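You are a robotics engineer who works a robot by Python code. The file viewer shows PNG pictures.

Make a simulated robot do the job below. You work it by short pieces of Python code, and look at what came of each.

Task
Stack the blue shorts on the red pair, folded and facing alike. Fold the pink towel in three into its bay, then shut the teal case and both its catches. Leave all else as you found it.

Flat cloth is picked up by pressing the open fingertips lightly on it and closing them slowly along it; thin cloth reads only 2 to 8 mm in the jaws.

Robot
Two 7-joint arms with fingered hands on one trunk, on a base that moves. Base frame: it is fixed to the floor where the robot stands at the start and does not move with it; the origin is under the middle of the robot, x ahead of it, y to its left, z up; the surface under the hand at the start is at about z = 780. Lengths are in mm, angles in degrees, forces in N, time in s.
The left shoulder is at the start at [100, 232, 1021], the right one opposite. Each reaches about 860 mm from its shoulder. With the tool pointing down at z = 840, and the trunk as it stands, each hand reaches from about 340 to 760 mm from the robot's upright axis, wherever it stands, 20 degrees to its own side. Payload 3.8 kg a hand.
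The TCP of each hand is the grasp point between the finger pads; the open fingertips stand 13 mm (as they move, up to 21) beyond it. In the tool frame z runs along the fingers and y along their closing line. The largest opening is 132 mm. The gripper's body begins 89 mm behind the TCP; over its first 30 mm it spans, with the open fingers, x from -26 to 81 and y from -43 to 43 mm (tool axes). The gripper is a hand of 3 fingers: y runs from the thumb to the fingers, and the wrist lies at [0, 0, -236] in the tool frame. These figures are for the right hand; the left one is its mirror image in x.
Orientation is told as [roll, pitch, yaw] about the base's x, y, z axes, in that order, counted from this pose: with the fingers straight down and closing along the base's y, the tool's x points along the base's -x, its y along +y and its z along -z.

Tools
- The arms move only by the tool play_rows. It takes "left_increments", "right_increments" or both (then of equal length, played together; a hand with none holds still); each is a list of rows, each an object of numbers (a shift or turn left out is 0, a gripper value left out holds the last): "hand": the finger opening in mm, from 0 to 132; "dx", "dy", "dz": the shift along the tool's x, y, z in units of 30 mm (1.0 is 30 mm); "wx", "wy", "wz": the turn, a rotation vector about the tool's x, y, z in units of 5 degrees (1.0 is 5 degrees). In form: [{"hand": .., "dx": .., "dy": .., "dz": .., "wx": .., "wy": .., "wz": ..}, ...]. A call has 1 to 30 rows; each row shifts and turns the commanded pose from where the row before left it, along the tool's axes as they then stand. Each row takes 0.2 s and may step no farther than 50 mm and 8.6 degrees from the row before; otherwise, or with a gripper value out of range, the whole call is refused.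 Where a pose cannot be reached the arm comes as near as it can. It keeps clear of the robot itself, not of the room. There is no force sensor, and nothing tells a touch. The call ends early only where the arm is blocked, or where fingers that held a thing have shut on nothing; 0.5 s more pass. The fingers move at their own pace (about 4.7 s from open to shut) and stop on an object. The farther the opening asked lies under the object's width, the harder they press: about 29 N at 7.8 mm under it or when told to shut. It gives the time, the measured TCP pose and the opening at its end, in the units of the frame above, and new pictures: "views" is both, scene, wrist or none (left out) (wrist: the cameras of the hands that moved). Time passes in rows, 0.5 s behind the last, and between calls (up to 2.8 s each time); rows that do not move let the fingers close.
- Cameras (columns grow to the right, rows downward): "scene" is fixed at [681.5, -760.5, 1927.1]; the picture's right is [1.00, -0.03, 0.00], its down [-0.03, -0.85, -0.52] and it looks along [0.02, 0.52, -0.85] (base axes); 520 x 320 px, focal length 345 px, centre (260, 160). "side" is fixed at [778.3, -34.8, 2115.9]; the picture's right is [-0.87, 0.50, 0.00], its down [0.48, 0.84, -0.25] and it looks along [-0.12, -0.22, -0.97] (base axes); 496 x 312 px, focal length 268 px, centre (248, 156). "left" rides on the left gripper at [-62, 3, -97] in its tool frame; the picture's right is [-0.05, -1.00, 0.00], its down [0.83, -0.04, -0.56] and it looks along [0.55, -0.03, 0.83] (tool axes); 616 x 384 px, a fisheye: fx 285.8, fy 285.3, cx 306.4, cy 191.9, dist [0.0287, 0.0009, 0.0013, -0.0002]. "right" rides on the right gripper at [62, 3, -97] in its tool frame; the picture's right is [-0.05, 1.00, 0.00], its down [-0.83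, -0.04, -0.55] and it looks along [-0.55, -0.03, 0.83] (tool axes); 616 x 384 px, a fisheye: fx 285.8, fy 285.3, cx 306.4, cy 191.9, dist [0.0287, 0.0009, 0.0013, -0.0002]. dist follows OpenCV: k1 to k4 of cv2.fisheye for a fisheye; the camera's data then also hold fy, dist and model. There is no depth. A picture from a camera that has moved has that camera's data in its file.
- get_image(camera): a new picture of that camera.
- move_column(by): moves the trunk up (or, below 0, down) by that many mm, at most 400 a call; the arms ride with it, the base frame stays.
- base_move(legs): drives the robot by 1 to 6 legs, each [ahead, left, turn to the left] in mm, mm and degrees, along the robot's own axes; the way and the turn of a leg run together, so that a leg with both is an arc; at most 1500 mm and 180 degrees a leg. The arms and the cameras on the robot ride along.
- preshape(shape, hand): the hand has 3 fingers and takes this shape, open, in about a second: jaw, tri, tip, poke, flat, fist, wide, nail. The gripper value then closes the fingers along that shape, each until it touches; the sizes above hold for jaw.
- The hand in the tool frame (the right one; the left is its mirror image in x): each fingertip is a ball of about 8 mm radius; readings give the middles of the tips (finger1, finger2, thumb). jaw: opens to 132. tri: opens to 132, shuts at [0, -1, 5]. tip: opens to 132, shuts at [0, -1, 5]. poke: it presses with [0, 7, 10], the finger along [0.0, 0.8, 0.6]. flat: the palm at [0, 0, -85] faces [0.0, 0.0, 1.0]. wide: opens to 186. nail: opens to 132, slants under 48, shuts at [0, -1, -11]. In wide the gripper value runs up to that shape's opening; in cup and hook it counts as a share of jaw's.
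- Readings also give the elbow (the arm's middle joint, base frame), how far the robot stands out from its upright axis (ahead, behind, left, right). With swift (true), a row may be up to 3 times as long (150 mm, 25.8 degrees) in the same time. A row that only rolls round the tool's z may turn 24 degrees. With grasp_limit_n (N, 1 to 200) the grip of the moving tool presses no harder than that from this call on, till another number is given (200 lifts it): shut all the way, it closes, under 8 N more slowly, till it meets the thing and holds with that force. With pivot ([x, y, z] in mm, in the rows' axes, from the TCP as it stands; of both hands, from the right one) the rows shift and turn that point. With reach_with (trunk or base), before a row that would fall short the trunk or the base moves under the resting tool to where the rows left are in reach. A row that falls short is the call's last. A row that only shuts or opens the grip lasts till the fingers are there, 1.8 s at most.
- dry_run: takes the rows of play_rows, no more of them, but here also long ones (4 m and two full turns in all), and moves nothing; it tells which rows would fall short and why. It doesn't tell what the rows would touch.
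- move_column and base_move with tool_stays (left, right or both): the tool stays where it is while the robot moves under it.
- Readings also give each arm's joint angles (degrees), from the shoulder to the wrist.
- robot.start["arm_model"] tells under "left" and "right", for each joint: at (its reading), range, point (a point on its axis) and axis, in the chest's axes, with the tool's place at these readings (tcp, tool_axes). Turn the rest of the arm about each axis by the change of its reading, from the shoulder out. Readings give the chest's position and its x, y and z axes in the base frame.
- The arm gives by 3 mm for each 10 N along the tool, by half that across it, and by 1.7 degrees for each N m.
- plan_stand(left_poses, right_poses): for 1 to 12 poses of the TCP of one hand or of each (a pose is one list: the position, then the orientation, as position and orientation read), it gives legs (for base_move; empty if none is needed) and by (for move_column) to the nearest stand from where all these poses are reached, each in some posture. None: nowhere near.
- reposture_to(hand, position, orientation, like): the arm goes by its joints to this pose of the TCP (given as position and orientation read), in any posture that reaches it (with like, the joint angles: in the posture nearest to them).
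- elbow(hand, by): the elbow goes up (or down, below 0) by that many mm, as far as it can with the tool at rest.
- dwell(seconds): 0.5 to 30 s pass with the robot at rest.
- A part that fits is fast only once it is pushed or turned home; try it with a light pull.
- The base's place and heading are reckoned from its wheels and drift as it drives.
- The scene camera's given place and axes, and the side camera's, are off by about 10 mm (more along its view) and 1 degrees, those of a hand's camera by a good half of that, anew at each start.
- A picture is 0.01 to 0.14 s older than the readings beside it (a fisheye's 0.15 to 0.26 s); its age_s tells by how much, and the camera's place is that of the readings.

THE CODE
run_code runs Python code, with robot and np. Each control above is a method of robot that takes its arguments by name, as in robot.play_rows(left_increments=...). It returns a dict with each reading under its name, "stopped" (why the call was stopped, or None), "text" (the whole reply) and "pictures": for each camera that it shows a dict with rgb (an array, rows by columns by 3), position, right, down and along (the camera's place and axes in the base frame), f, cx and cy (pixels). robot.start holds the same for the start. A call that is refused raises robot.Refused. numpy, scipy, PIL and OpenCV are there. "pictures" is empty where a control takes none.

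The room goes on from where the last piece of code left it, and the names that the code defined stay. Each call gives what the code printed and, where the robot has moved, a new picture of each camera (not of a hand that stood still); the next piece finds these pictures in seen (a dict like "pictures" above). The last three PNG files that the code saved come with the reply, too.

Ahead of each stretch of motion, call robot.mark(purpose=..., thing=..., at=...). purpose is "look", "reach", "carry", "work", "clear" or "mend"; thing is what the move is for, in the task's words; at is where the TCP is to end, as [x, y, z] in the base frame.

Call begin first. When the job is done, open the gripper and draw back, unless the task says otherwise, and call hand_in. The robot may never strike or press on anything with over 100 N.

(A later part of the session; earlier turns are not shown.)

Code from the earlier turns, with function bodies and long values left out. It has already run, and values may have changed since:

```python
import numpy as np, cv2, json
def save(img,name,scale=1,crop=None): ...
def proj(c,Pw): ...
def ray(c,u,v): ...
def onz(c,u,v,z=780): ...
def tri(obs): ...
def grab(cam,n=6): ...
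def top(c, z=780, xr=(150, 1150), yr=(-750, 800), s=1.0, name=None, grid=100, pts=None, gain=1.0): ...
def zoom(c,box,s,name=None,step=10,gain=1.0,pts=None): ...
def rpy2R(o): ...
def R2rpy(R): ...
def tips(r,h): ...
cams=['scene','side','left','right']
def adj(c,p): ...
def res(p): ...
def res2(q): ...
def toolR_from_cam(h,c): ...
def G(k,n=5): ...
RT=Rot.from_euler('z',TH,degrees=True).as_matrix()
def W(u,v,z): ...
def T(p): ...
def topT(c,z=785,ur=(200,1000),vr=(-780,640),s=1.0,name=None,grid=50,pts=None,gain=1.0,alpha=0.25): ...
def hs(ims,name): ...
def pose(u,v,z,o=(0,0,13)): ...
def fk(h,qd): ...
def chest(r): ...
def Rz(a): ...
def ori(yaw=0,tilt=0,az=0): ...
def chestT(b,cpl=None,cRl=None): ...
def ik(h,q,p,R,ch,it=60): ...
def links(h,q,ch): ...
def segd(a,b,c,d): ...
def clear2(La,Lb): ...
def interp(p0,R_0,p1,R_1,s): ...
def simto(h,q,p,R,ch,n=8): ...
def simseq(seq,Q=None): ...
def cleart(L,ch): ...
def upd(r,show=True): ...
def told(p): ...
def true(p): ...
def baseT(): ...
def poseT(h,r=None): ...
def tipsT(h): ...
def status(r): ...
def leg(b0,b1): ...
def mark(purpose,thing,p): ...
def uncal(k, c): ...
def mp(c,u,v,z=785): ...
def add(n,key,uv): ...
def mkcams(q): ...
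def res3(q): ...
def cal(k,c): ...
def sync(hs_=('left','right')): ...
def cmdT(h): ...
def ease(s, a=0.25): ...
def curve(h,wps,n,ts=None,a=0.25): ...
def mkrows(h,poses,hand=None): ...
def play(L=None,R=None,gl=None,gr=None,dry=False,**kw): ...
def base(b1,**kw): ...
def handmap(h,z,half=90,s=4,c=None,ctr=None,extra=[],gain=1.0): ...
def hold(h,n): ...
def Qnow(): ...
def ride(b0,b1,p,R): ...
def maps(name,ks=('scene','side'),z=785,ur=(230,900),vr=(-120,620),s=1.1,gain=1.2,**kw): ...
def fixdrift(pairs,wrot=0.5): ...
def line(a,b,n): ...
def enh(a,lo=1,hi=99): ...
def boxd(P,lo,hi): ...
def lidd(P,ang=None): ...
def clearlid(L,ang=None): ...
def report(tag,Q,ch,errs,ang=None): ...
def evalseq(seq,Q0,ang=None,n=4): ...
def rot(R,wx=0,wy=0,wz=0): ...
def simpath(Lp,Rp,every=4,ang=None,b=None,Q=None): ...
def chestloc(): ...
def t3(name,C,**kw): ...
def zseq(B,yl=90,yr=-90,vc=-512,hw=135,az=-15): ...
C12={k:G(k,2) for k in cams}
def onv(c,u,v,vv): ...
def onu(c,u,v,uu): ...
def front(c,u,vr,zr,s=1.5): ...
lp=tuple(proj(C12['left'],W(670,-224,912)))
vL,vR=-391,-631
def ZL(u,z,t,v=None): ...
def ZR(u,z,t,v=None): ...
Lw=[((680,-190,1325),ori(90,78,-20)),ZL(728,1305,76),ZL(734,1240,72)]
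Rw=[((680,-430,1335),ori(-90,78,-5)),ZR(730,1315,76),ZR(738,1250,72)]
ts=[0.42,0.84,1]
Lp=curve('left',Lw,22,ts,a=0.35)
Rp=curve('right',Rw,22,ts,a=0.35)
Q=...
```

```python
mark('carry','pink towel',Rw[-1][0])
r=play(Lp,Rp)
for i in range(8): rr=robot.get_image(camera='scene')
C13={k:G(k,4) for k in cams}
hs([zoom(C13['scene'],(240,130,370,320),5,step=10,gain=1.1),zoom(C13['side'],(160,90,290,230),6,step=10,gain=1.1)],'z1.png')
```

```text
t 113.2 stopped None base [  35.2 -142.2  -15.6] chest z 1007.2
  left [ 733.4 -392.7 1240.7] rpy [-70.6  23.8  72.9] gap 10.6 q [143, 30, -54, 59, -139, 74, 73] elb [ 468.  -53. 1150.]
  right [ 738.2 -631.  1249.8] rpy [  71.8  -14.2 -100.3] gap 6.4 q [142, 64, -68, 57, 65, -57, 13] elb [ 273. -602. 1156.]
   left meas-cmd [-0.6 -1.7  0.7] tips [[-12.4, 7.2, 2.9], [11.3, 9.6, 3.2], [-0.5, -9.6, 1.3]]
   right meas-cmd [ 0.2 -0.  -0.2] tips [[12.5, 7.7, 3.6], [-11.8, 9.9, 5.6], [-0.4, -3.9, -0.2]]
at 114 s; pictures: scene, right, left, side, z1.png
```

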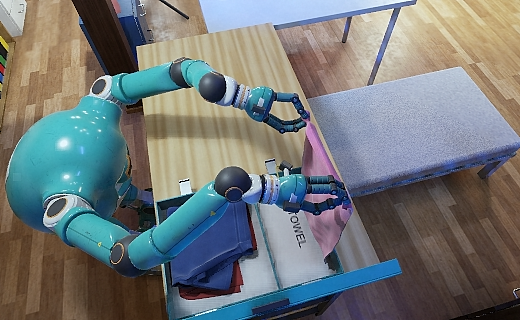

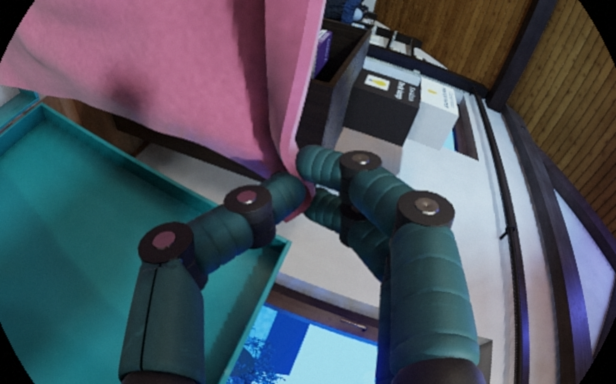

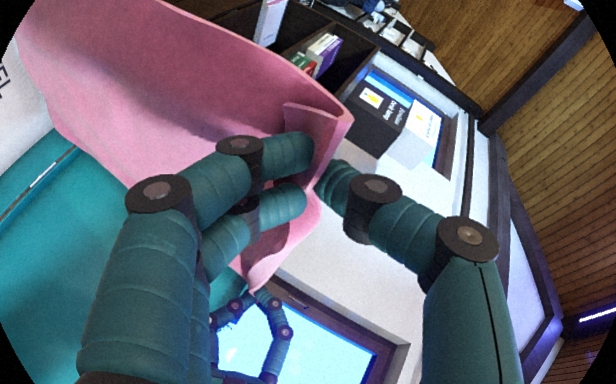

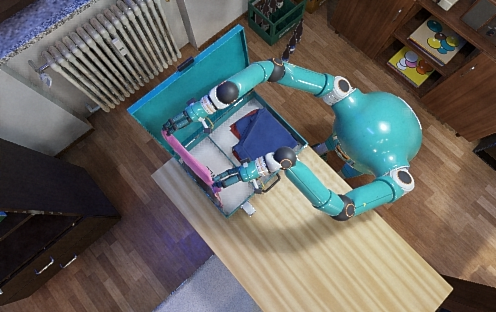

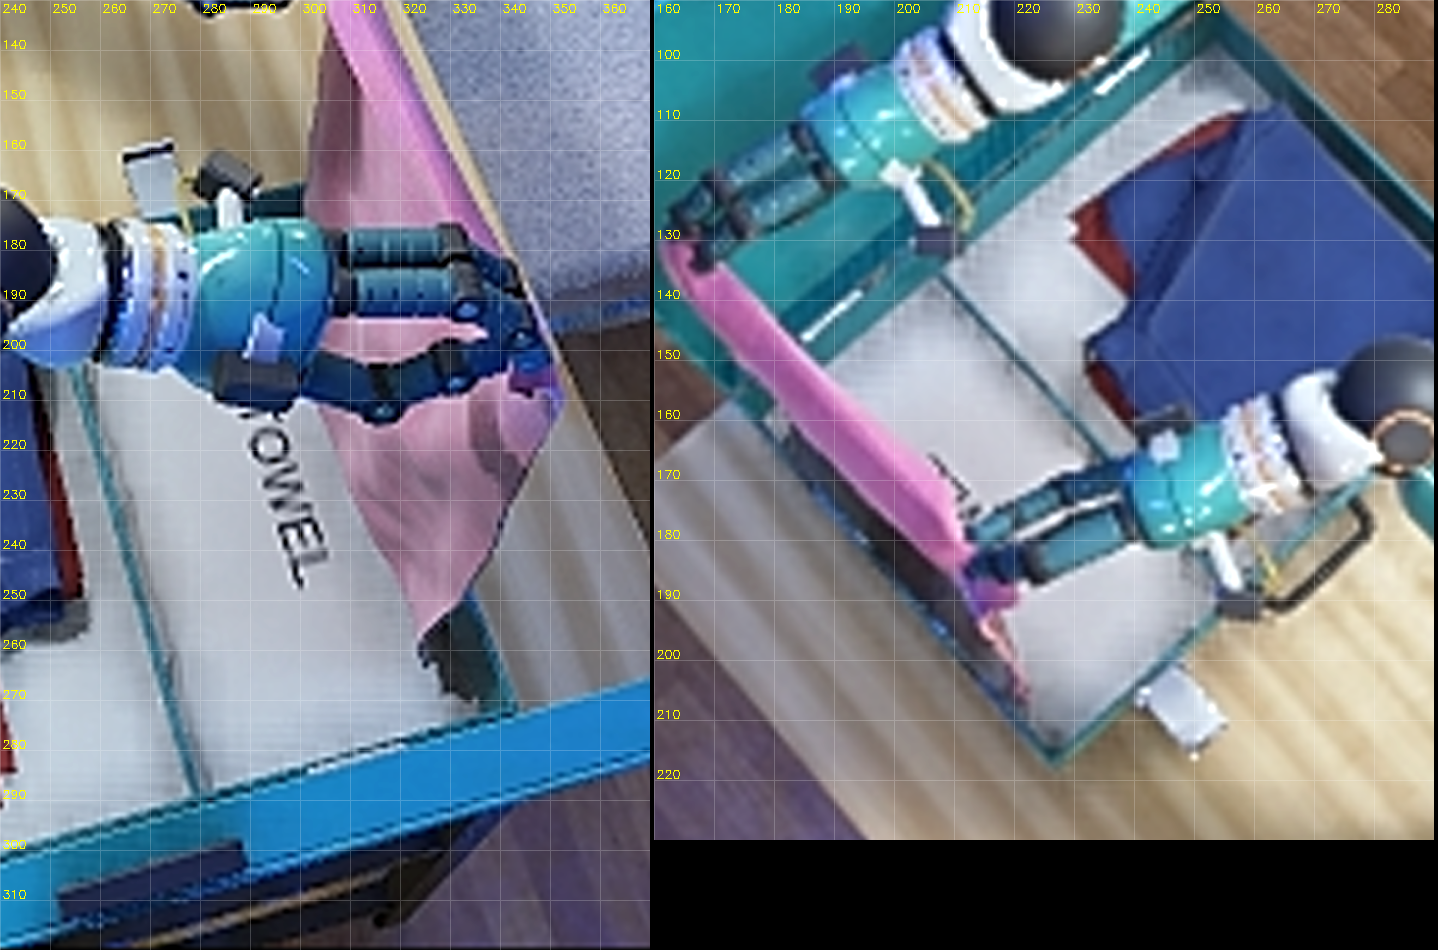

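```python
t3('D',C13,scene=(324.3,260),left=(55,128))
for z in (800,820,840): print(T(onz(C13['side'],222.3,207.5,z)).round(0), T(onz(C13['scene'],324.3,260,z)).round(0), T(onz(C13['scene'],312,232,z)).round(0))
hs([zoom(C13['left'],(0,0,200,200),4,step=20),zoom(C13['right'],(0,0,200,200),4,step=20)],'z1.png')
```

```text
D [ 754. -655.  850.] [[-0.3, 0.1], [0.4, -0.3]]
[ 782. -375.  800.] [ 767. -644.  800.] [ 760. -544.  800.]
[ 781. -372.  820.] [ 762. -649.  820.] [ 756. -550.  820.]
[ 781. -370.  840.] [ 757. -653.  840.] [ 751. -557.  840.]
at 114 s; pictures: z1.png
```

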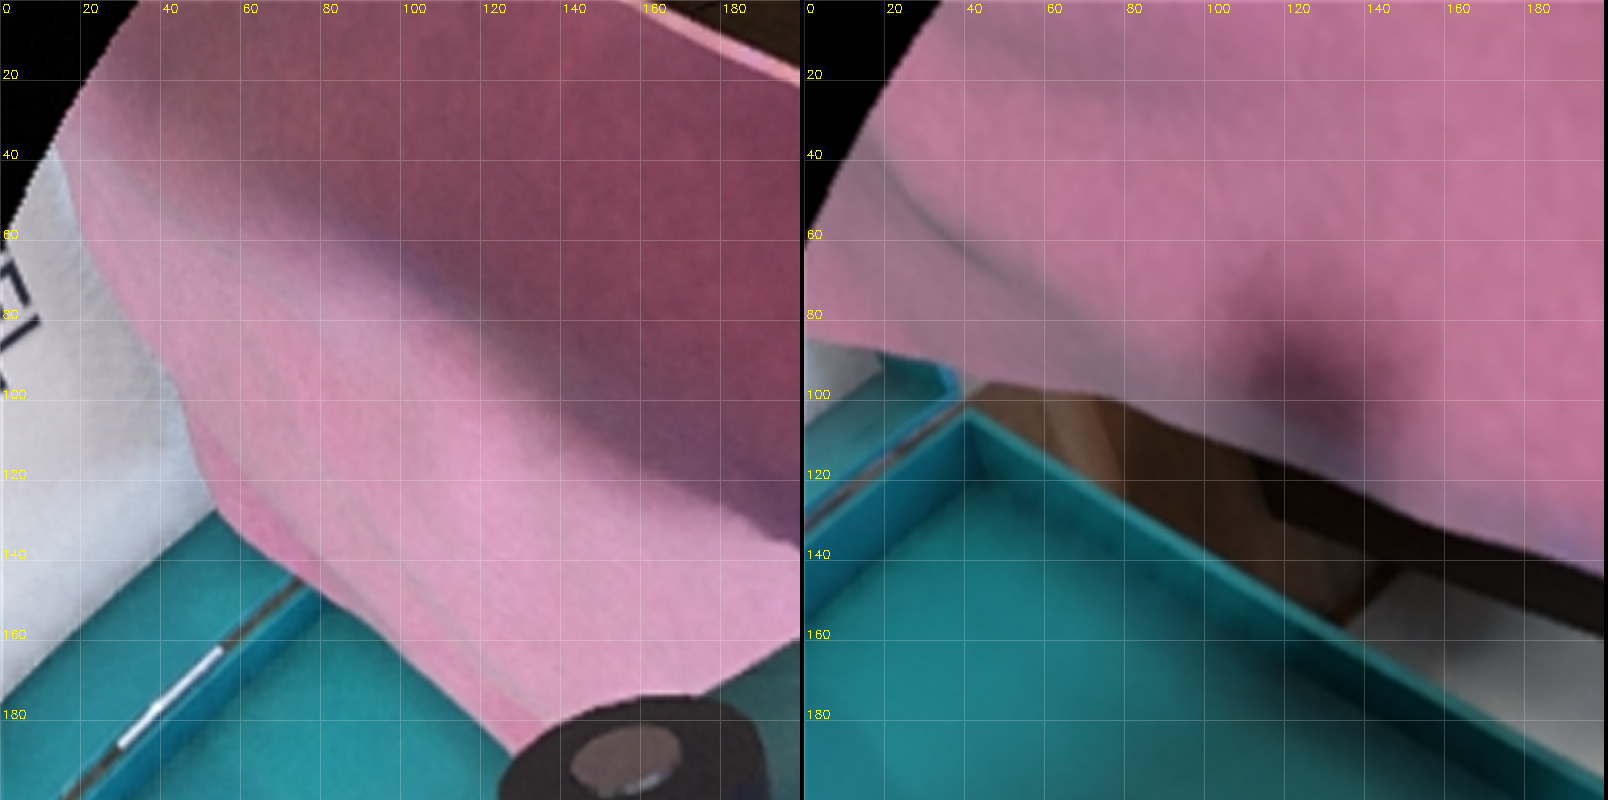

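```python
vL,vR=-391,-626
mark('work','pink towel',(728,vR,1200))
r=play(curve('left',[ZL(720,1193,68)],5),curve('right',[ZR(730,1200,68)],5))
for i in range(4): rr=robot.get_image(camera='scene')
C13={k:G(k,4) for k in cams}
hs([zoom(C13['scene'],(270,150,370,290),7,step=10,gain=1.1),zoom(C13['left'],(0,0,160,200),4.5,step=20)],'z1.png')
```

```text
t 115.9 stopped None base [  35.2 -142.2  -15.6] chest z 1007.2
  left [ 720.  -390.7 1193.8] rpy [-66.2  23.1  74.7] gap 10.4 q [139, 32, -54, 67, -138, 79, 76] elb [ 480.  -43. 1130.]
  right [ 730.3 -625.9 1200.4] rpy [ 67.6 -13.8 -99.3] gap 6.3 q [137, 67, -67, 65, 65, -60, 18] elb [ 263. -621. 1139.]
   left meas-cmd [0.  0.3 0.8] tips [[-12.4, 7.2, 2.9], [11.3, 9.6, 3.2], [-0.5, -9.6, 1.3]]
   right meas-cmd [0.3 0.1 0.4] tips [[12.5, 7.7, 3.6], [-11.8, 9.9, 5.6], [-0.4, -3.9, -0.2]]
at 117 s; pictures: scene, right, left, side, z1.png
```

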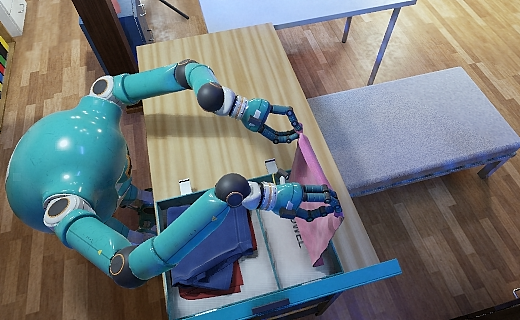

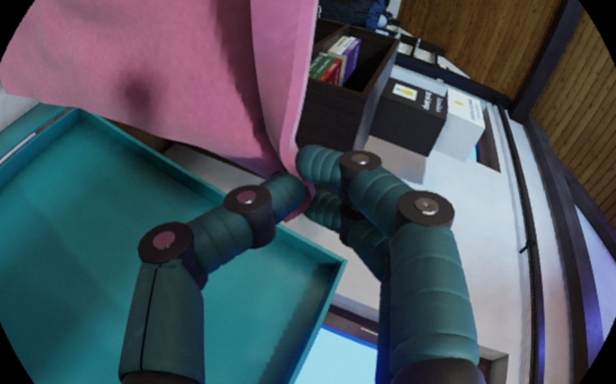

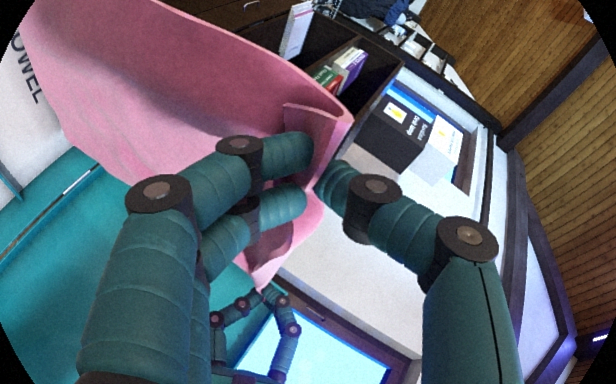

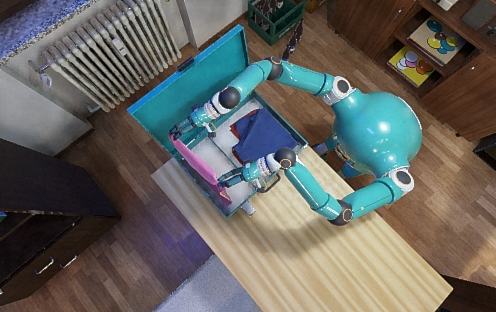

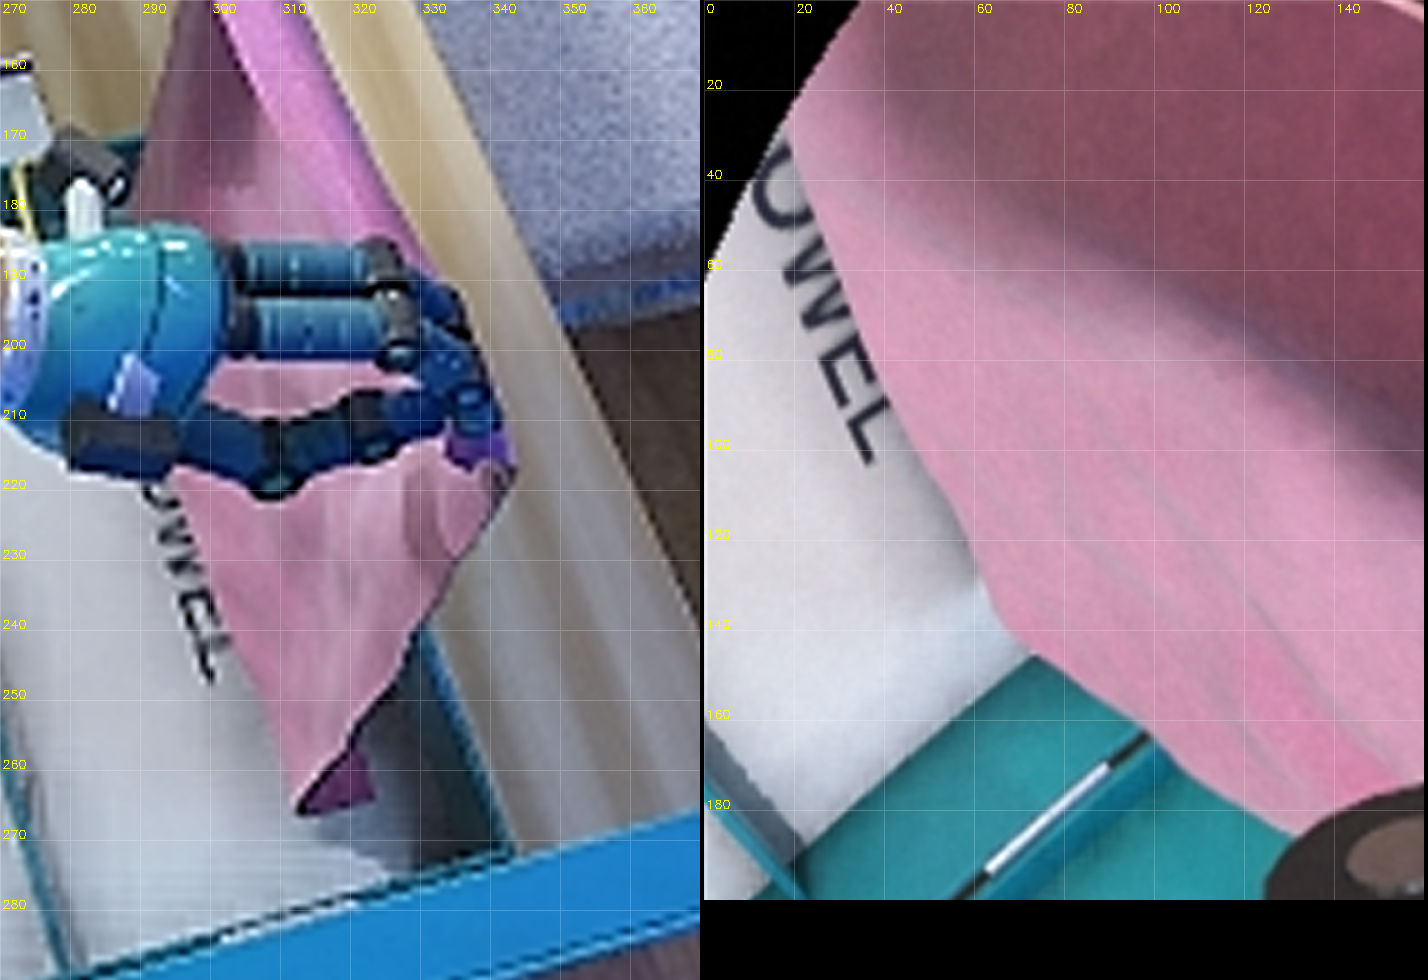

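```python
print('D',T(onz(C13['scene'],323.5,264,790)).round(0),'bend',T(onz(C13['scene'],312.5,266,797)).round(0))
mark('work','pink towel',(611,vR,1098))
r=play(curve('left',[ZL(611,1080,50)],10),curve('right',[ZR(611,1098,50)],10))
for i in range(3): rr=robot.get_image(camera='scene')
C14={k:G(k,4) for k in cams}
hs([topT(C14[k],z=792,ur=(540,840),vr=(-740,-300),s=2,gain=1.1) for k in('scene','side','left')],'z1.png')
```

```text
D [ 762. -653.  790.] bend [ 724. -652.  797.]
t 119.7 stopped None base [  35.2 -142.2  -15.6] chest z 1007.7
  left [ 610.6 -391.5 1081.1] rpy [-47.2  19.   81.6] gap 9.0 q [133, 30, -53, 85, -128, 99, 89] elb [ 487.  -50. 1099.]
  right [ 611.7 -625.7 1097.9] rpy [ 49.  -11.4 -95. ] gap 6.0 q [132, 84, -67, 92, 77, -75, 24] elb [ 185. -676. 1121.]
   left meas-cmd [-0.4 -0.5  1.1] tips [[-12.3, 8.5, 3.6], [11.3, 9.6, 3.2], [-0.1, -7.9, 1.4]]
   right meas-cmd [ 0.7  0.3 -0.1] tips [[12.5, 7.7, 3.6], [-12.1, 9.0, 5.8], [-0.1, -5.0, 0.0]]
at 121 s; pictures: scene, right, left, side, z1.png
```

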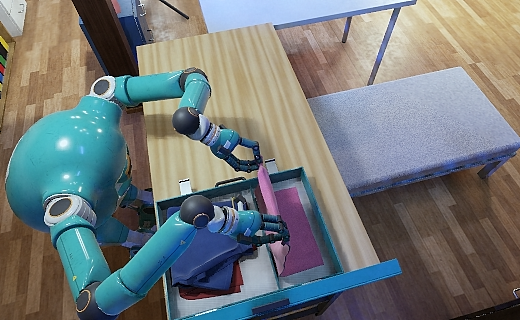

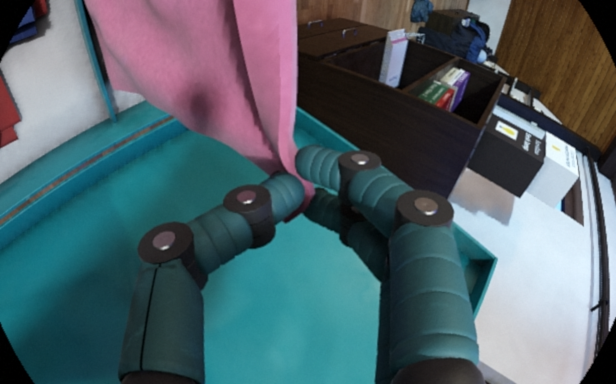

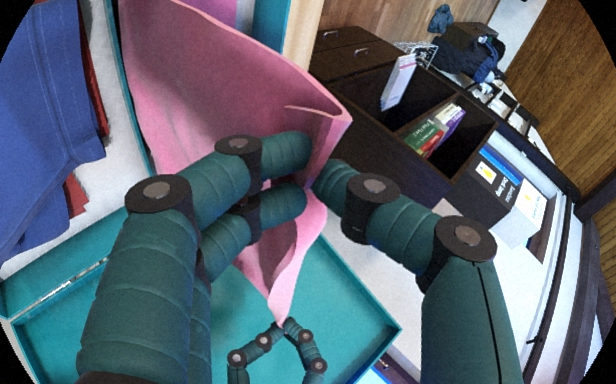

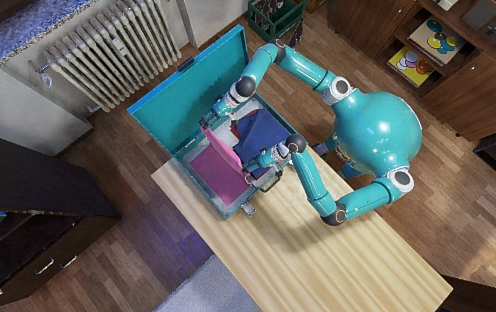

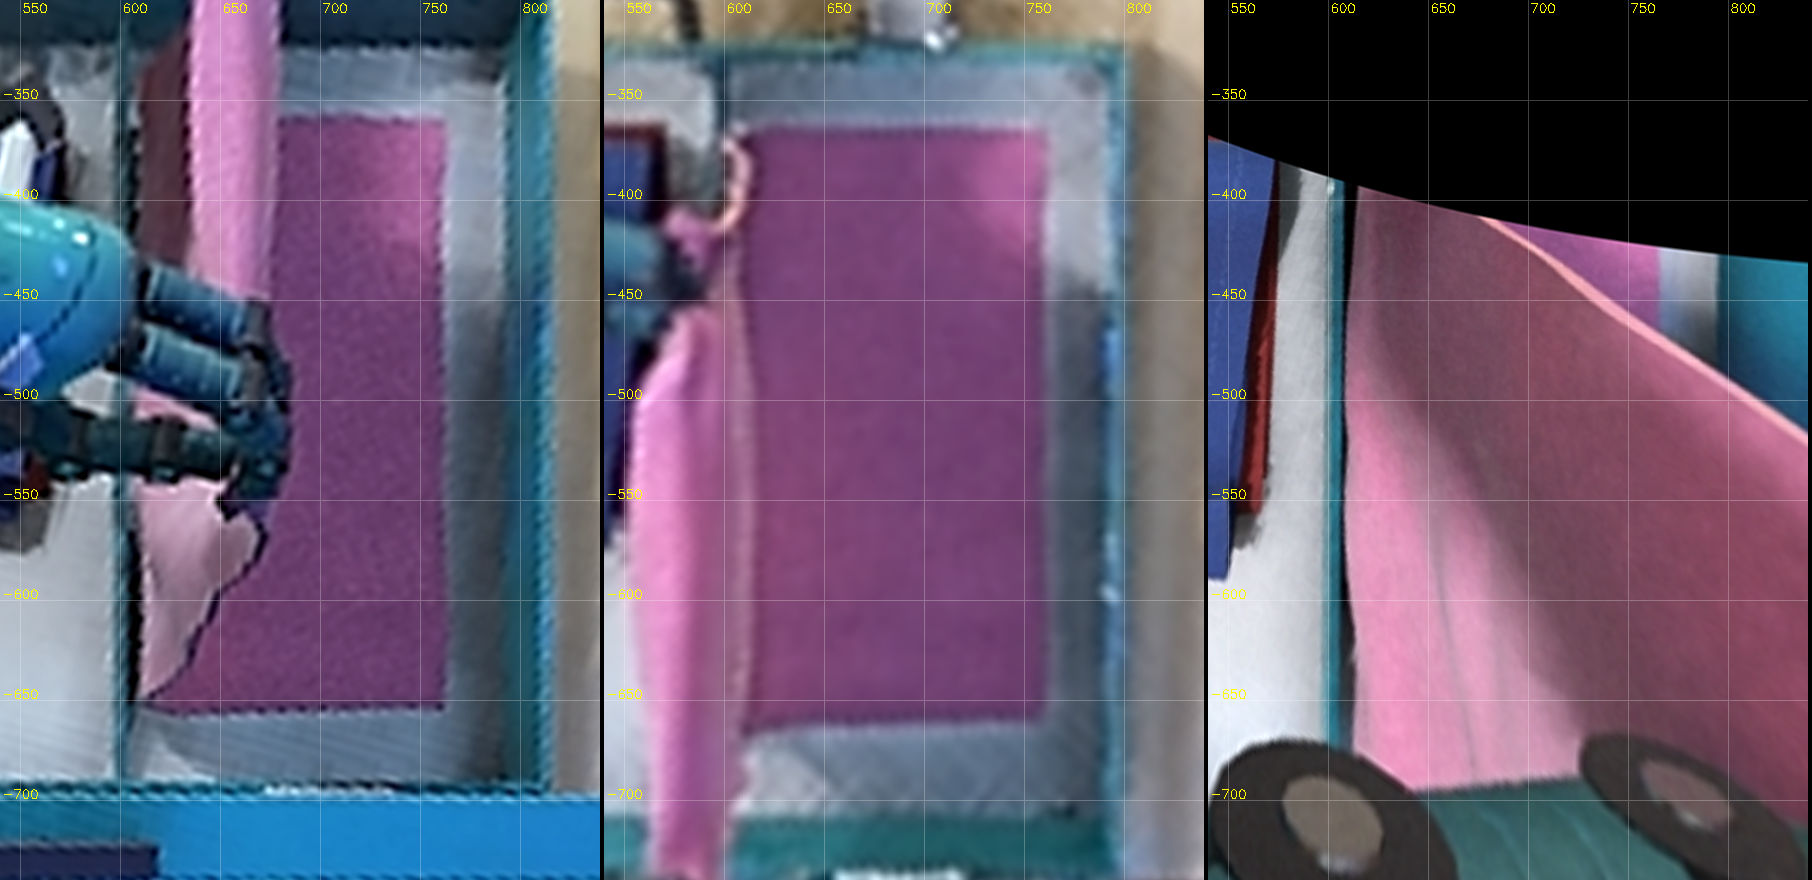

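```python
mark('work','pink towel',(756,vR,948))
Lp=curve('left',[ZL(680,1016,50),ZL(756,931,46)],12); Rp=curve('right',[ZR(680,1034,50),ZR(756,948,46)],12)
r=play(Lp,Rp)
C14={k:G(k,4) for k in cams}
hs([topT(C14[k],z=797,ur=(540,840),vr=(-740,-300),s=2,gain=1.1) for k in('scene','side','left')],'z1.png')
```

```text
t 124.0 stopped None base [  35.2 -142.2  -15.6] chest z 1007.7
  left [ 755.7 -391.6  931.4] rpy [-43.   17.7  82.8] gap 9.0 q [121, 28, -58, 62, -133, 75, 75] elb [ 500.  -48. 1022.]
  right [ 756.8 -625.5  947.7] rpy [ 45.4 -10.4 -94.3] gap 6.0 q [122, 61, -75, 61, 73, -57, 18] elb [ 297. -616. 1067.]
   left meas-cmd [-0.3 -0.6  0.4] tips [[-12.3, 8.5, 3.6], [11.3, 9.6, 3.2], [-0.2, -7.4, 0.6]]
   right meas-cmd [ 0.8  0.5 -0.3] tips [[12.5, 7.7, 3.6], [-12.1, 9.0, 5.8], [-0.1, -5.0, 0.0]]
at 124 s; pictures: scene, right, left, side, z1.png
```

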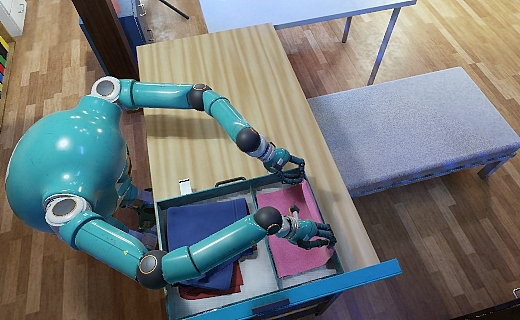

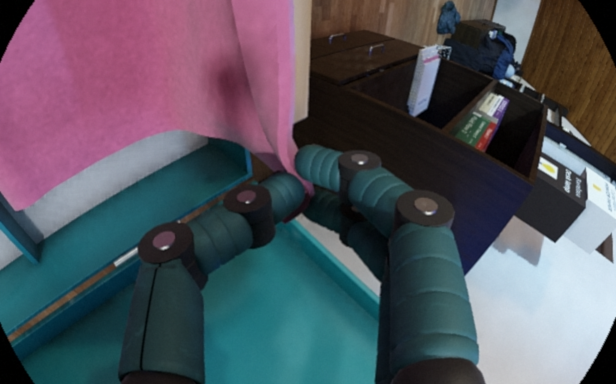

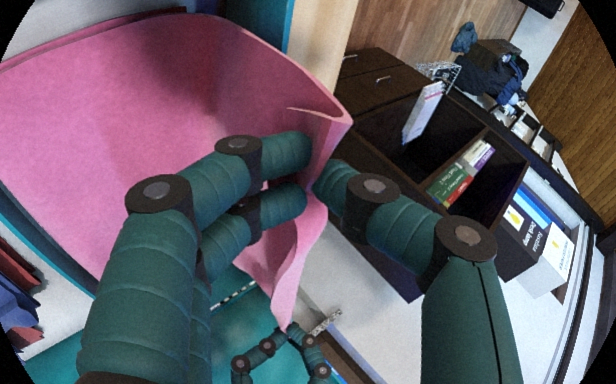

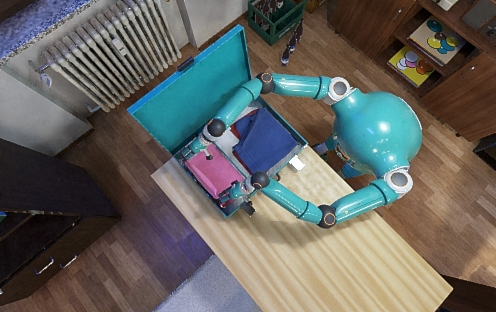

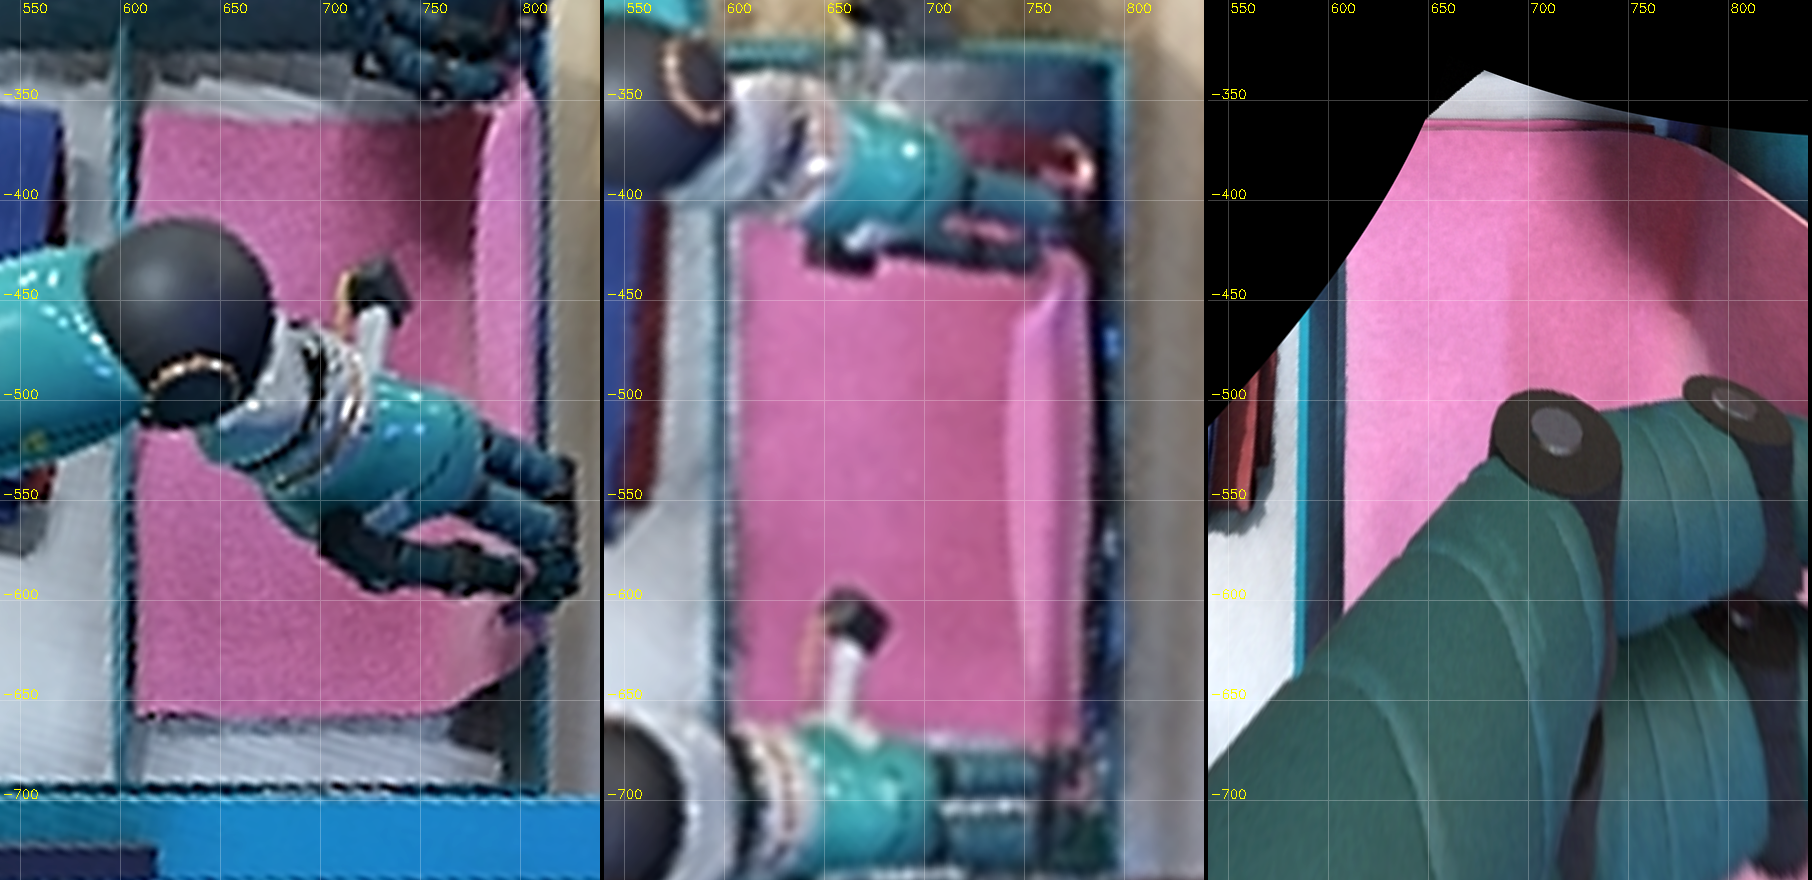

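```python
Lw=[ZL(705,882,32),((655,vL,828),ori(90,16,-35))]; Rw=[ZR(698,892,28),((640,vR,828),ori(-90,7,-20))]
Lp=curve('left',Lw,11); Rp=curve('right',Rw,11); Q=simpath(Lp,Rp,4)
mark('work','pink towel',Rw[-1][0])
r=play(Lp,Rp)
C14={k:G(k,4) for k in cams}
hs([topT(C14[k],z=803,ur=(540,840),vr=(-740,-300),s=2,gain=1.1) for k in('scene','side','left')],'z1.png')
```

```text
3 err 0 arms 116 torso 290 lid 300/69 [120, 26, -57, 62, -127, 81, 75] [122, 62, -75, 61, 81, -67, 13] eL [ 496.  -58. 1015.] eR [ 294. -620. 1065.]
7 err 0 arms 116 torso 276 lid 295/59 [118, 22, -56, 57, -119, 88, 72] [120, 59, -76, 54, 90, -81, 6] eL [ 488.  -77. 1001.] eR [ 305. -611. 1053.]
10 err 0 arms 117 torso 270 lid 295/58 [118, 19, -55, 53, -116, 90, 71] [119, 57, -77, 48, 92, -87, 3] eL [484. -85. 995.] eR [ 315. -601. 1044.]
t 126.7 stopped None base [  35.2 -142.2  -15.6] chest z 1007.7
  left [ 655.  -391.1  829.2] rpy [-13.3   9.2  88.9] gap 8.7 q [118, 20, -55, 54, -116, 90, 71] elb [484. -85. 996.]
  right [ 641.4 -625.7  828.3] rpy [  6.9  -2.1 -90.2] gap 5.9 q [118, 56, -74, 48, 91, -87, 3] elb [ 315. -602. 1040.]
   left meas-cmd [ 0.  -0.1  1.2] tips [[-12.0, 8.5, 4.7], [11.8, 9.0, 3.7], [0.2, -6.8, 1.5]]
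   right meas-cmd [1.4 0.3 0.3] tips [[12.5, 7.7, 3.6], [-13.0, 8.5, 4.3], [0.2, -4.8, 0.7]]
at 127 s; pictures: scene, right, left, side, z1.png
```

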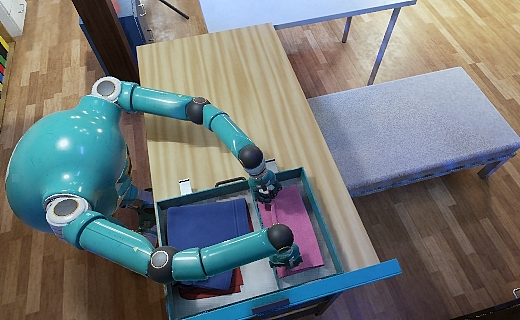

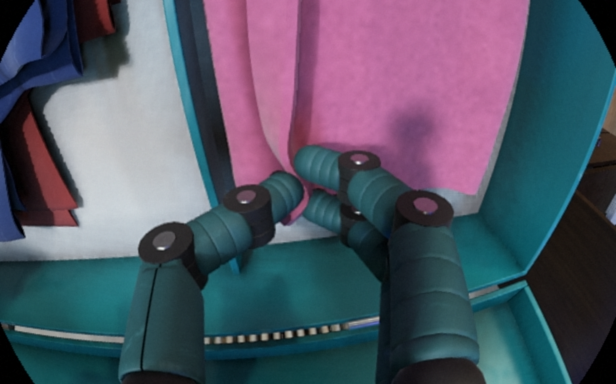

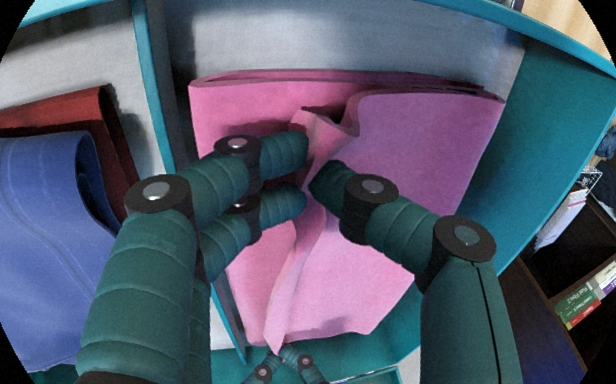

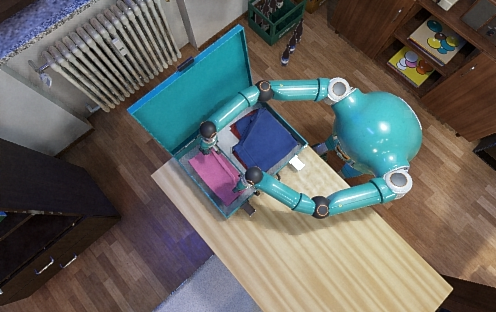

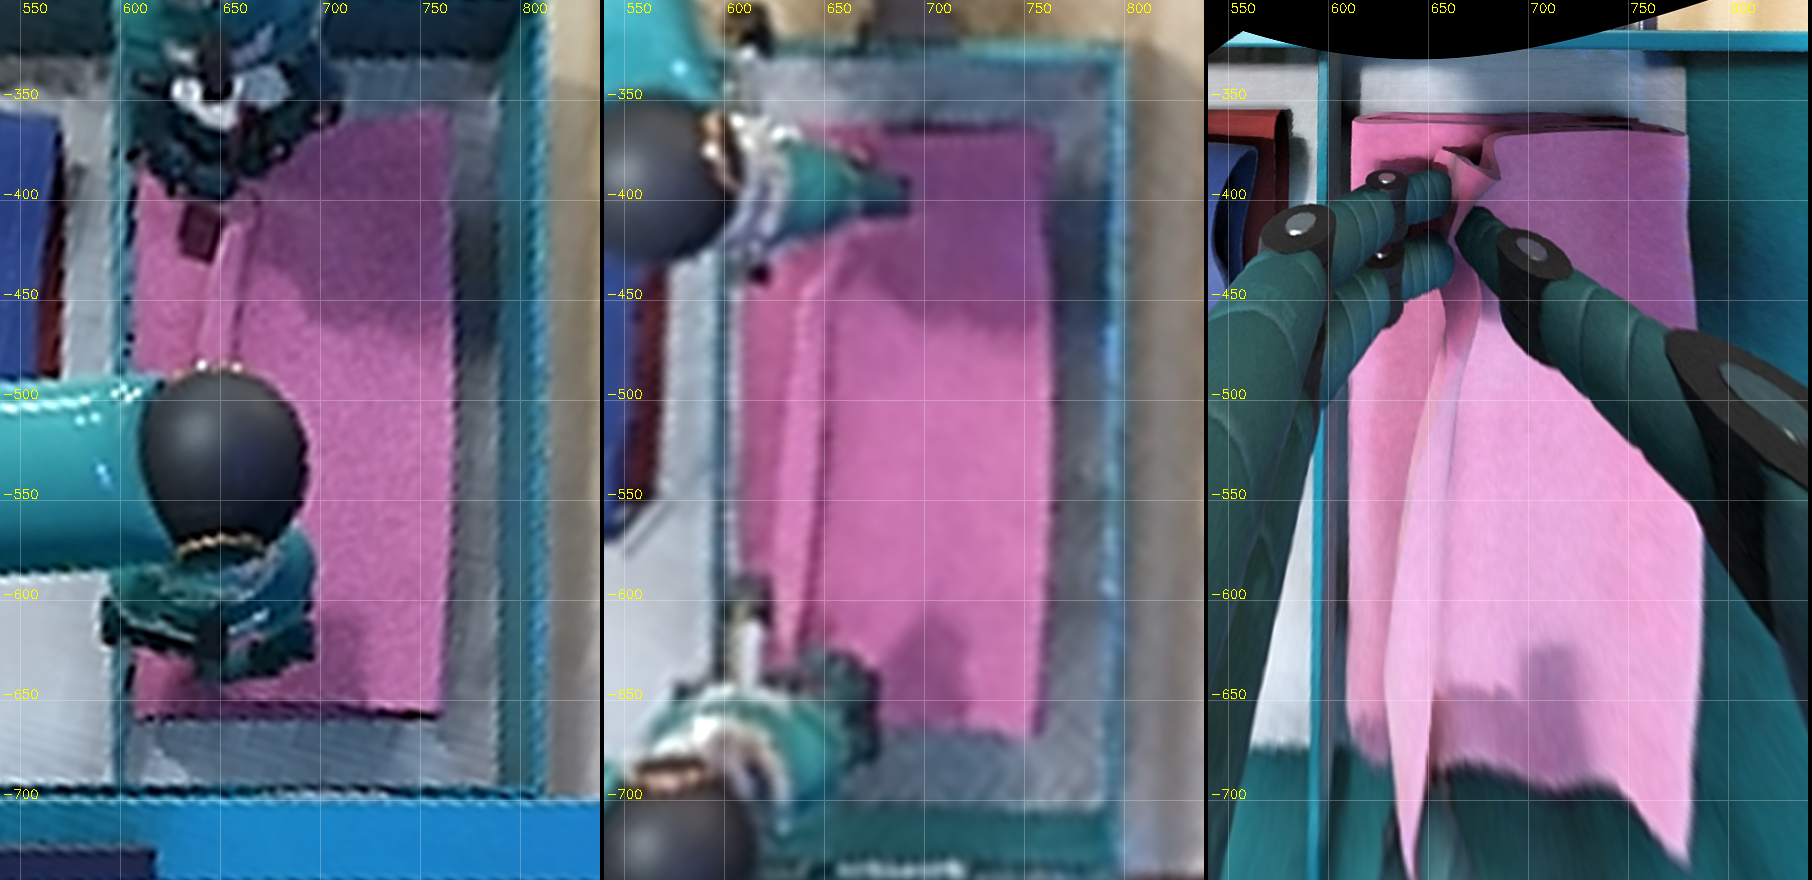

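```python
mark('clear','pink towel',(610,-590,940))
Lp=line(cmdT('left'),((658,vL,831),ori(90,16,-35)),6); Rp=line(cmdT('right'),((644,vR,831),ori(-90,7,-20)),6)
Lp+=[interp(*Lp[-1],(640,-365,935),ori(88,24,-35),s) for s in ease(np.arange(1,7)/6)]
Rp+=[interp(*Rp[-1],(625,-600,940),ori(-85,15,-20),s) for s in ease(np.arange(1,7)/6)]
Q=simpath(Lp,Rp,6)
r=play(Lp,Rp,36,32)
C15={k:G(k,6) for k in cams}
hs([topT(C15[k],z=803,ur=(540,840),vr=(-740,-300),s=2,gain=1.1) for k in('scene','side','left')],'z1.png')
```

```text
5 err 0 arms 117 torso 270 lid 294/58 [118, 19, -55, 52, -115, 90, 70] [119, 55, -75, 46, 90, -88, 2] eL [483. -87. 999.] eR [ 319. -596. 1042.]
11 err 0 arms 120 torso 303 lid 332/73 [122, 29, -51, 72, -114, 97, 77] [127, 65, -73, 65, 89, -92, 9] eL [ 501.  -41. 1035.] eR [ 282. -624. 1091.]
t 130.2 stopped None base [  35.2 -142.2  -15.6] chest z 1007.4
  left [ 639.8 -365.5  936.3] rpy [-20.3  12.9  85.9] gap 36.9 q [122, 29, -51, 72, -114, 97, 77] elb [ 501.  -42. 1036.]
  right [ 625.5 -600.1  940.1] rpy [ 13.9  -6.2 -85.8] gap 32.8 q [127, 65, -73, 66, 90, -91, 9] elb [ 281. -625. 1093.]
   left meas-cmd [-0.2 -0.5  1.3] tips [[-11.6, 25.8, 4.8], [11.9, 26.2, 5.0], [-0.5, -27.0, 4.2]]
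   right meas-cmd [ 0.5 -0.1  0.1] tips [[12.6, 24.3, 5.1], [-11.8, 24.0, 4.9], [-0.2, -25.4, 4.0]]
at 130 s; pictures: scene, right, left, side, z1.png
```

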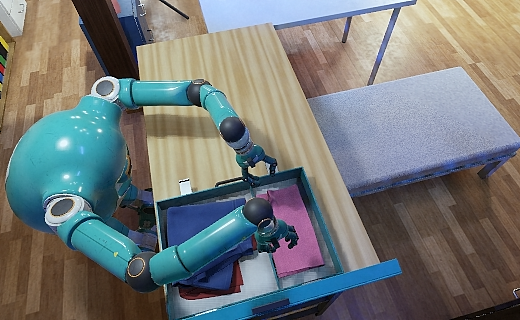

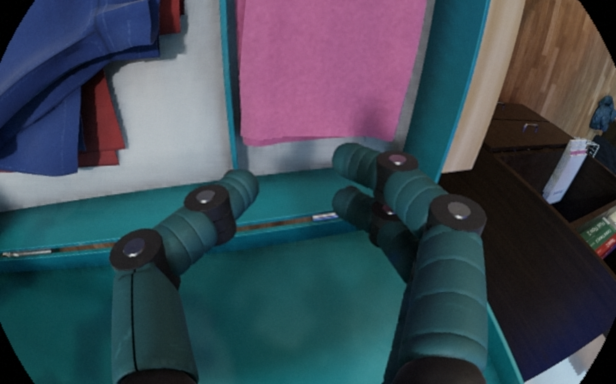

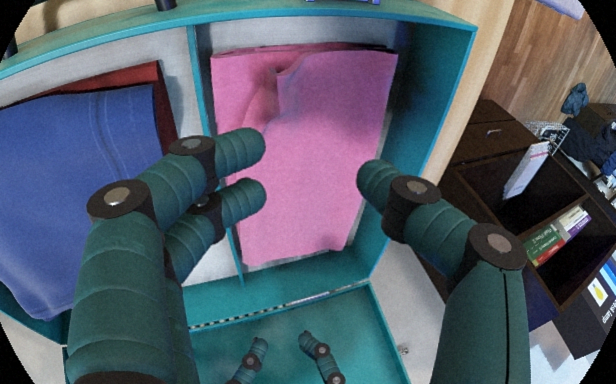

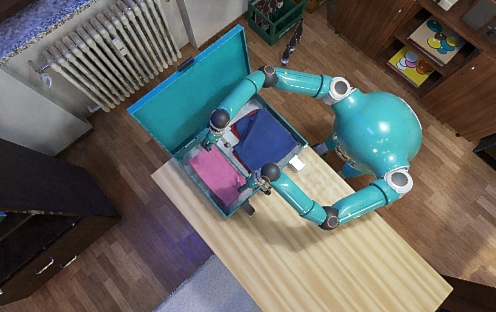

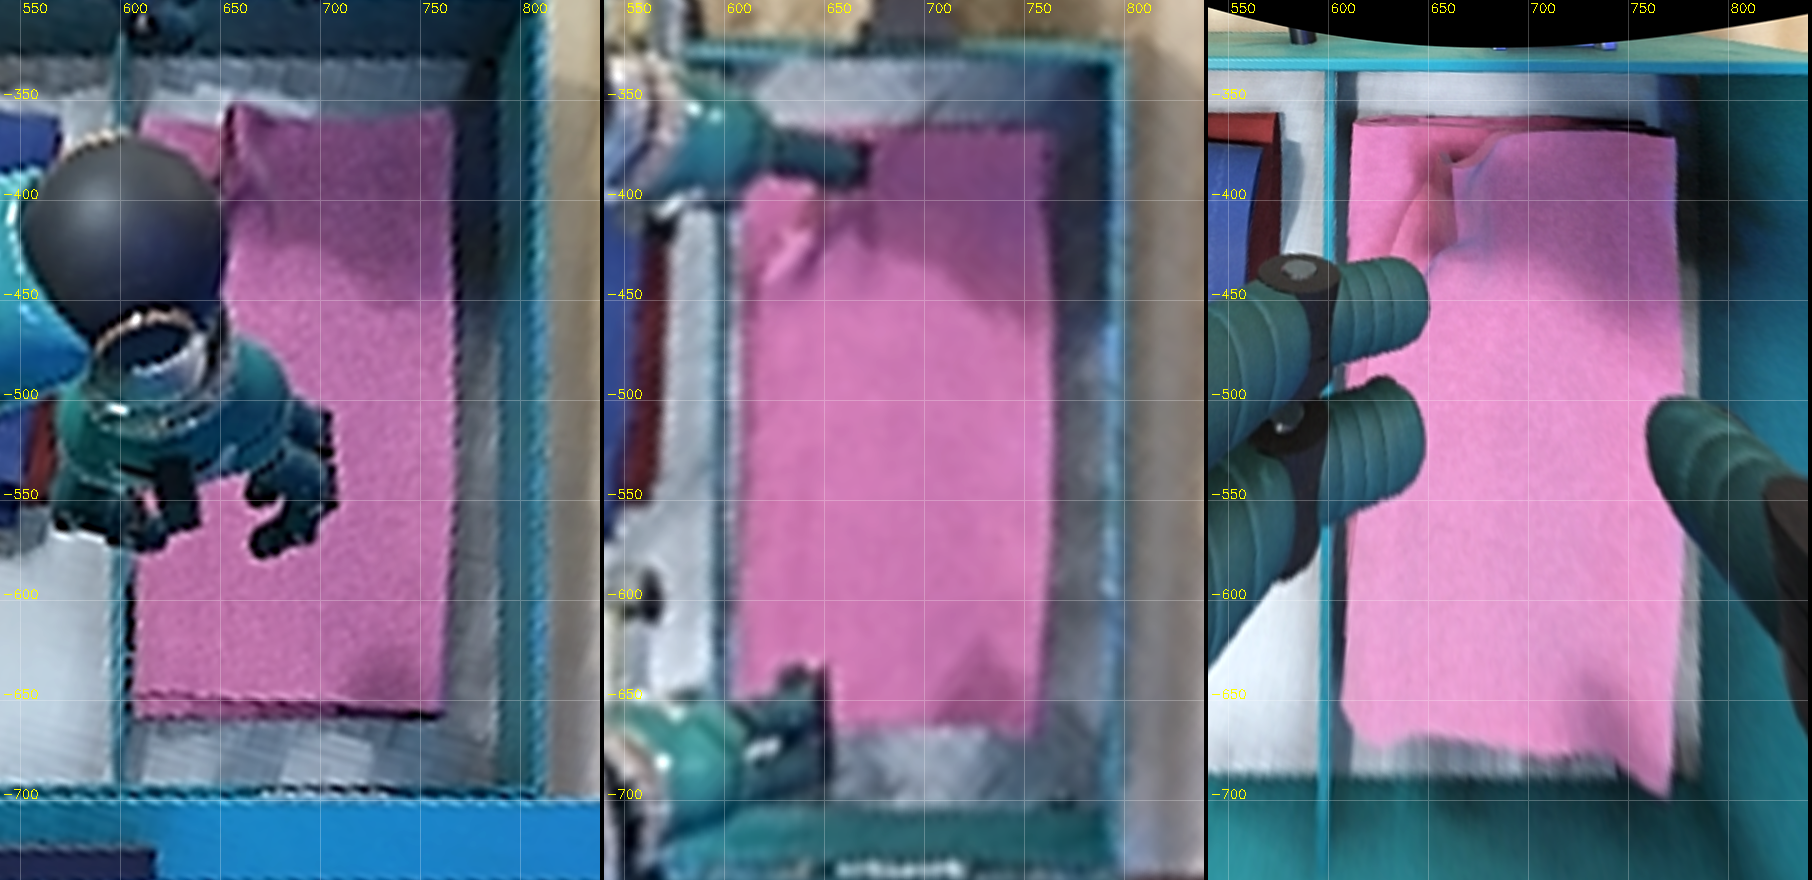

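```python
a=zoom(C15['left'],(215,35,335,165),8,step=10).astype(np.float32); a=np.clip((a-60)*1.5,0,255).astype(np.uint8)
b=zoom(C15['scene'],(250,180,290,220),18,step=5).astype(np.float32); b=np.clip((b-30)*1.4,0,255).astype(np.uint8)
hs([a,b],'z1.png')
```

```text
at 130 s; pictures: z1.png
```

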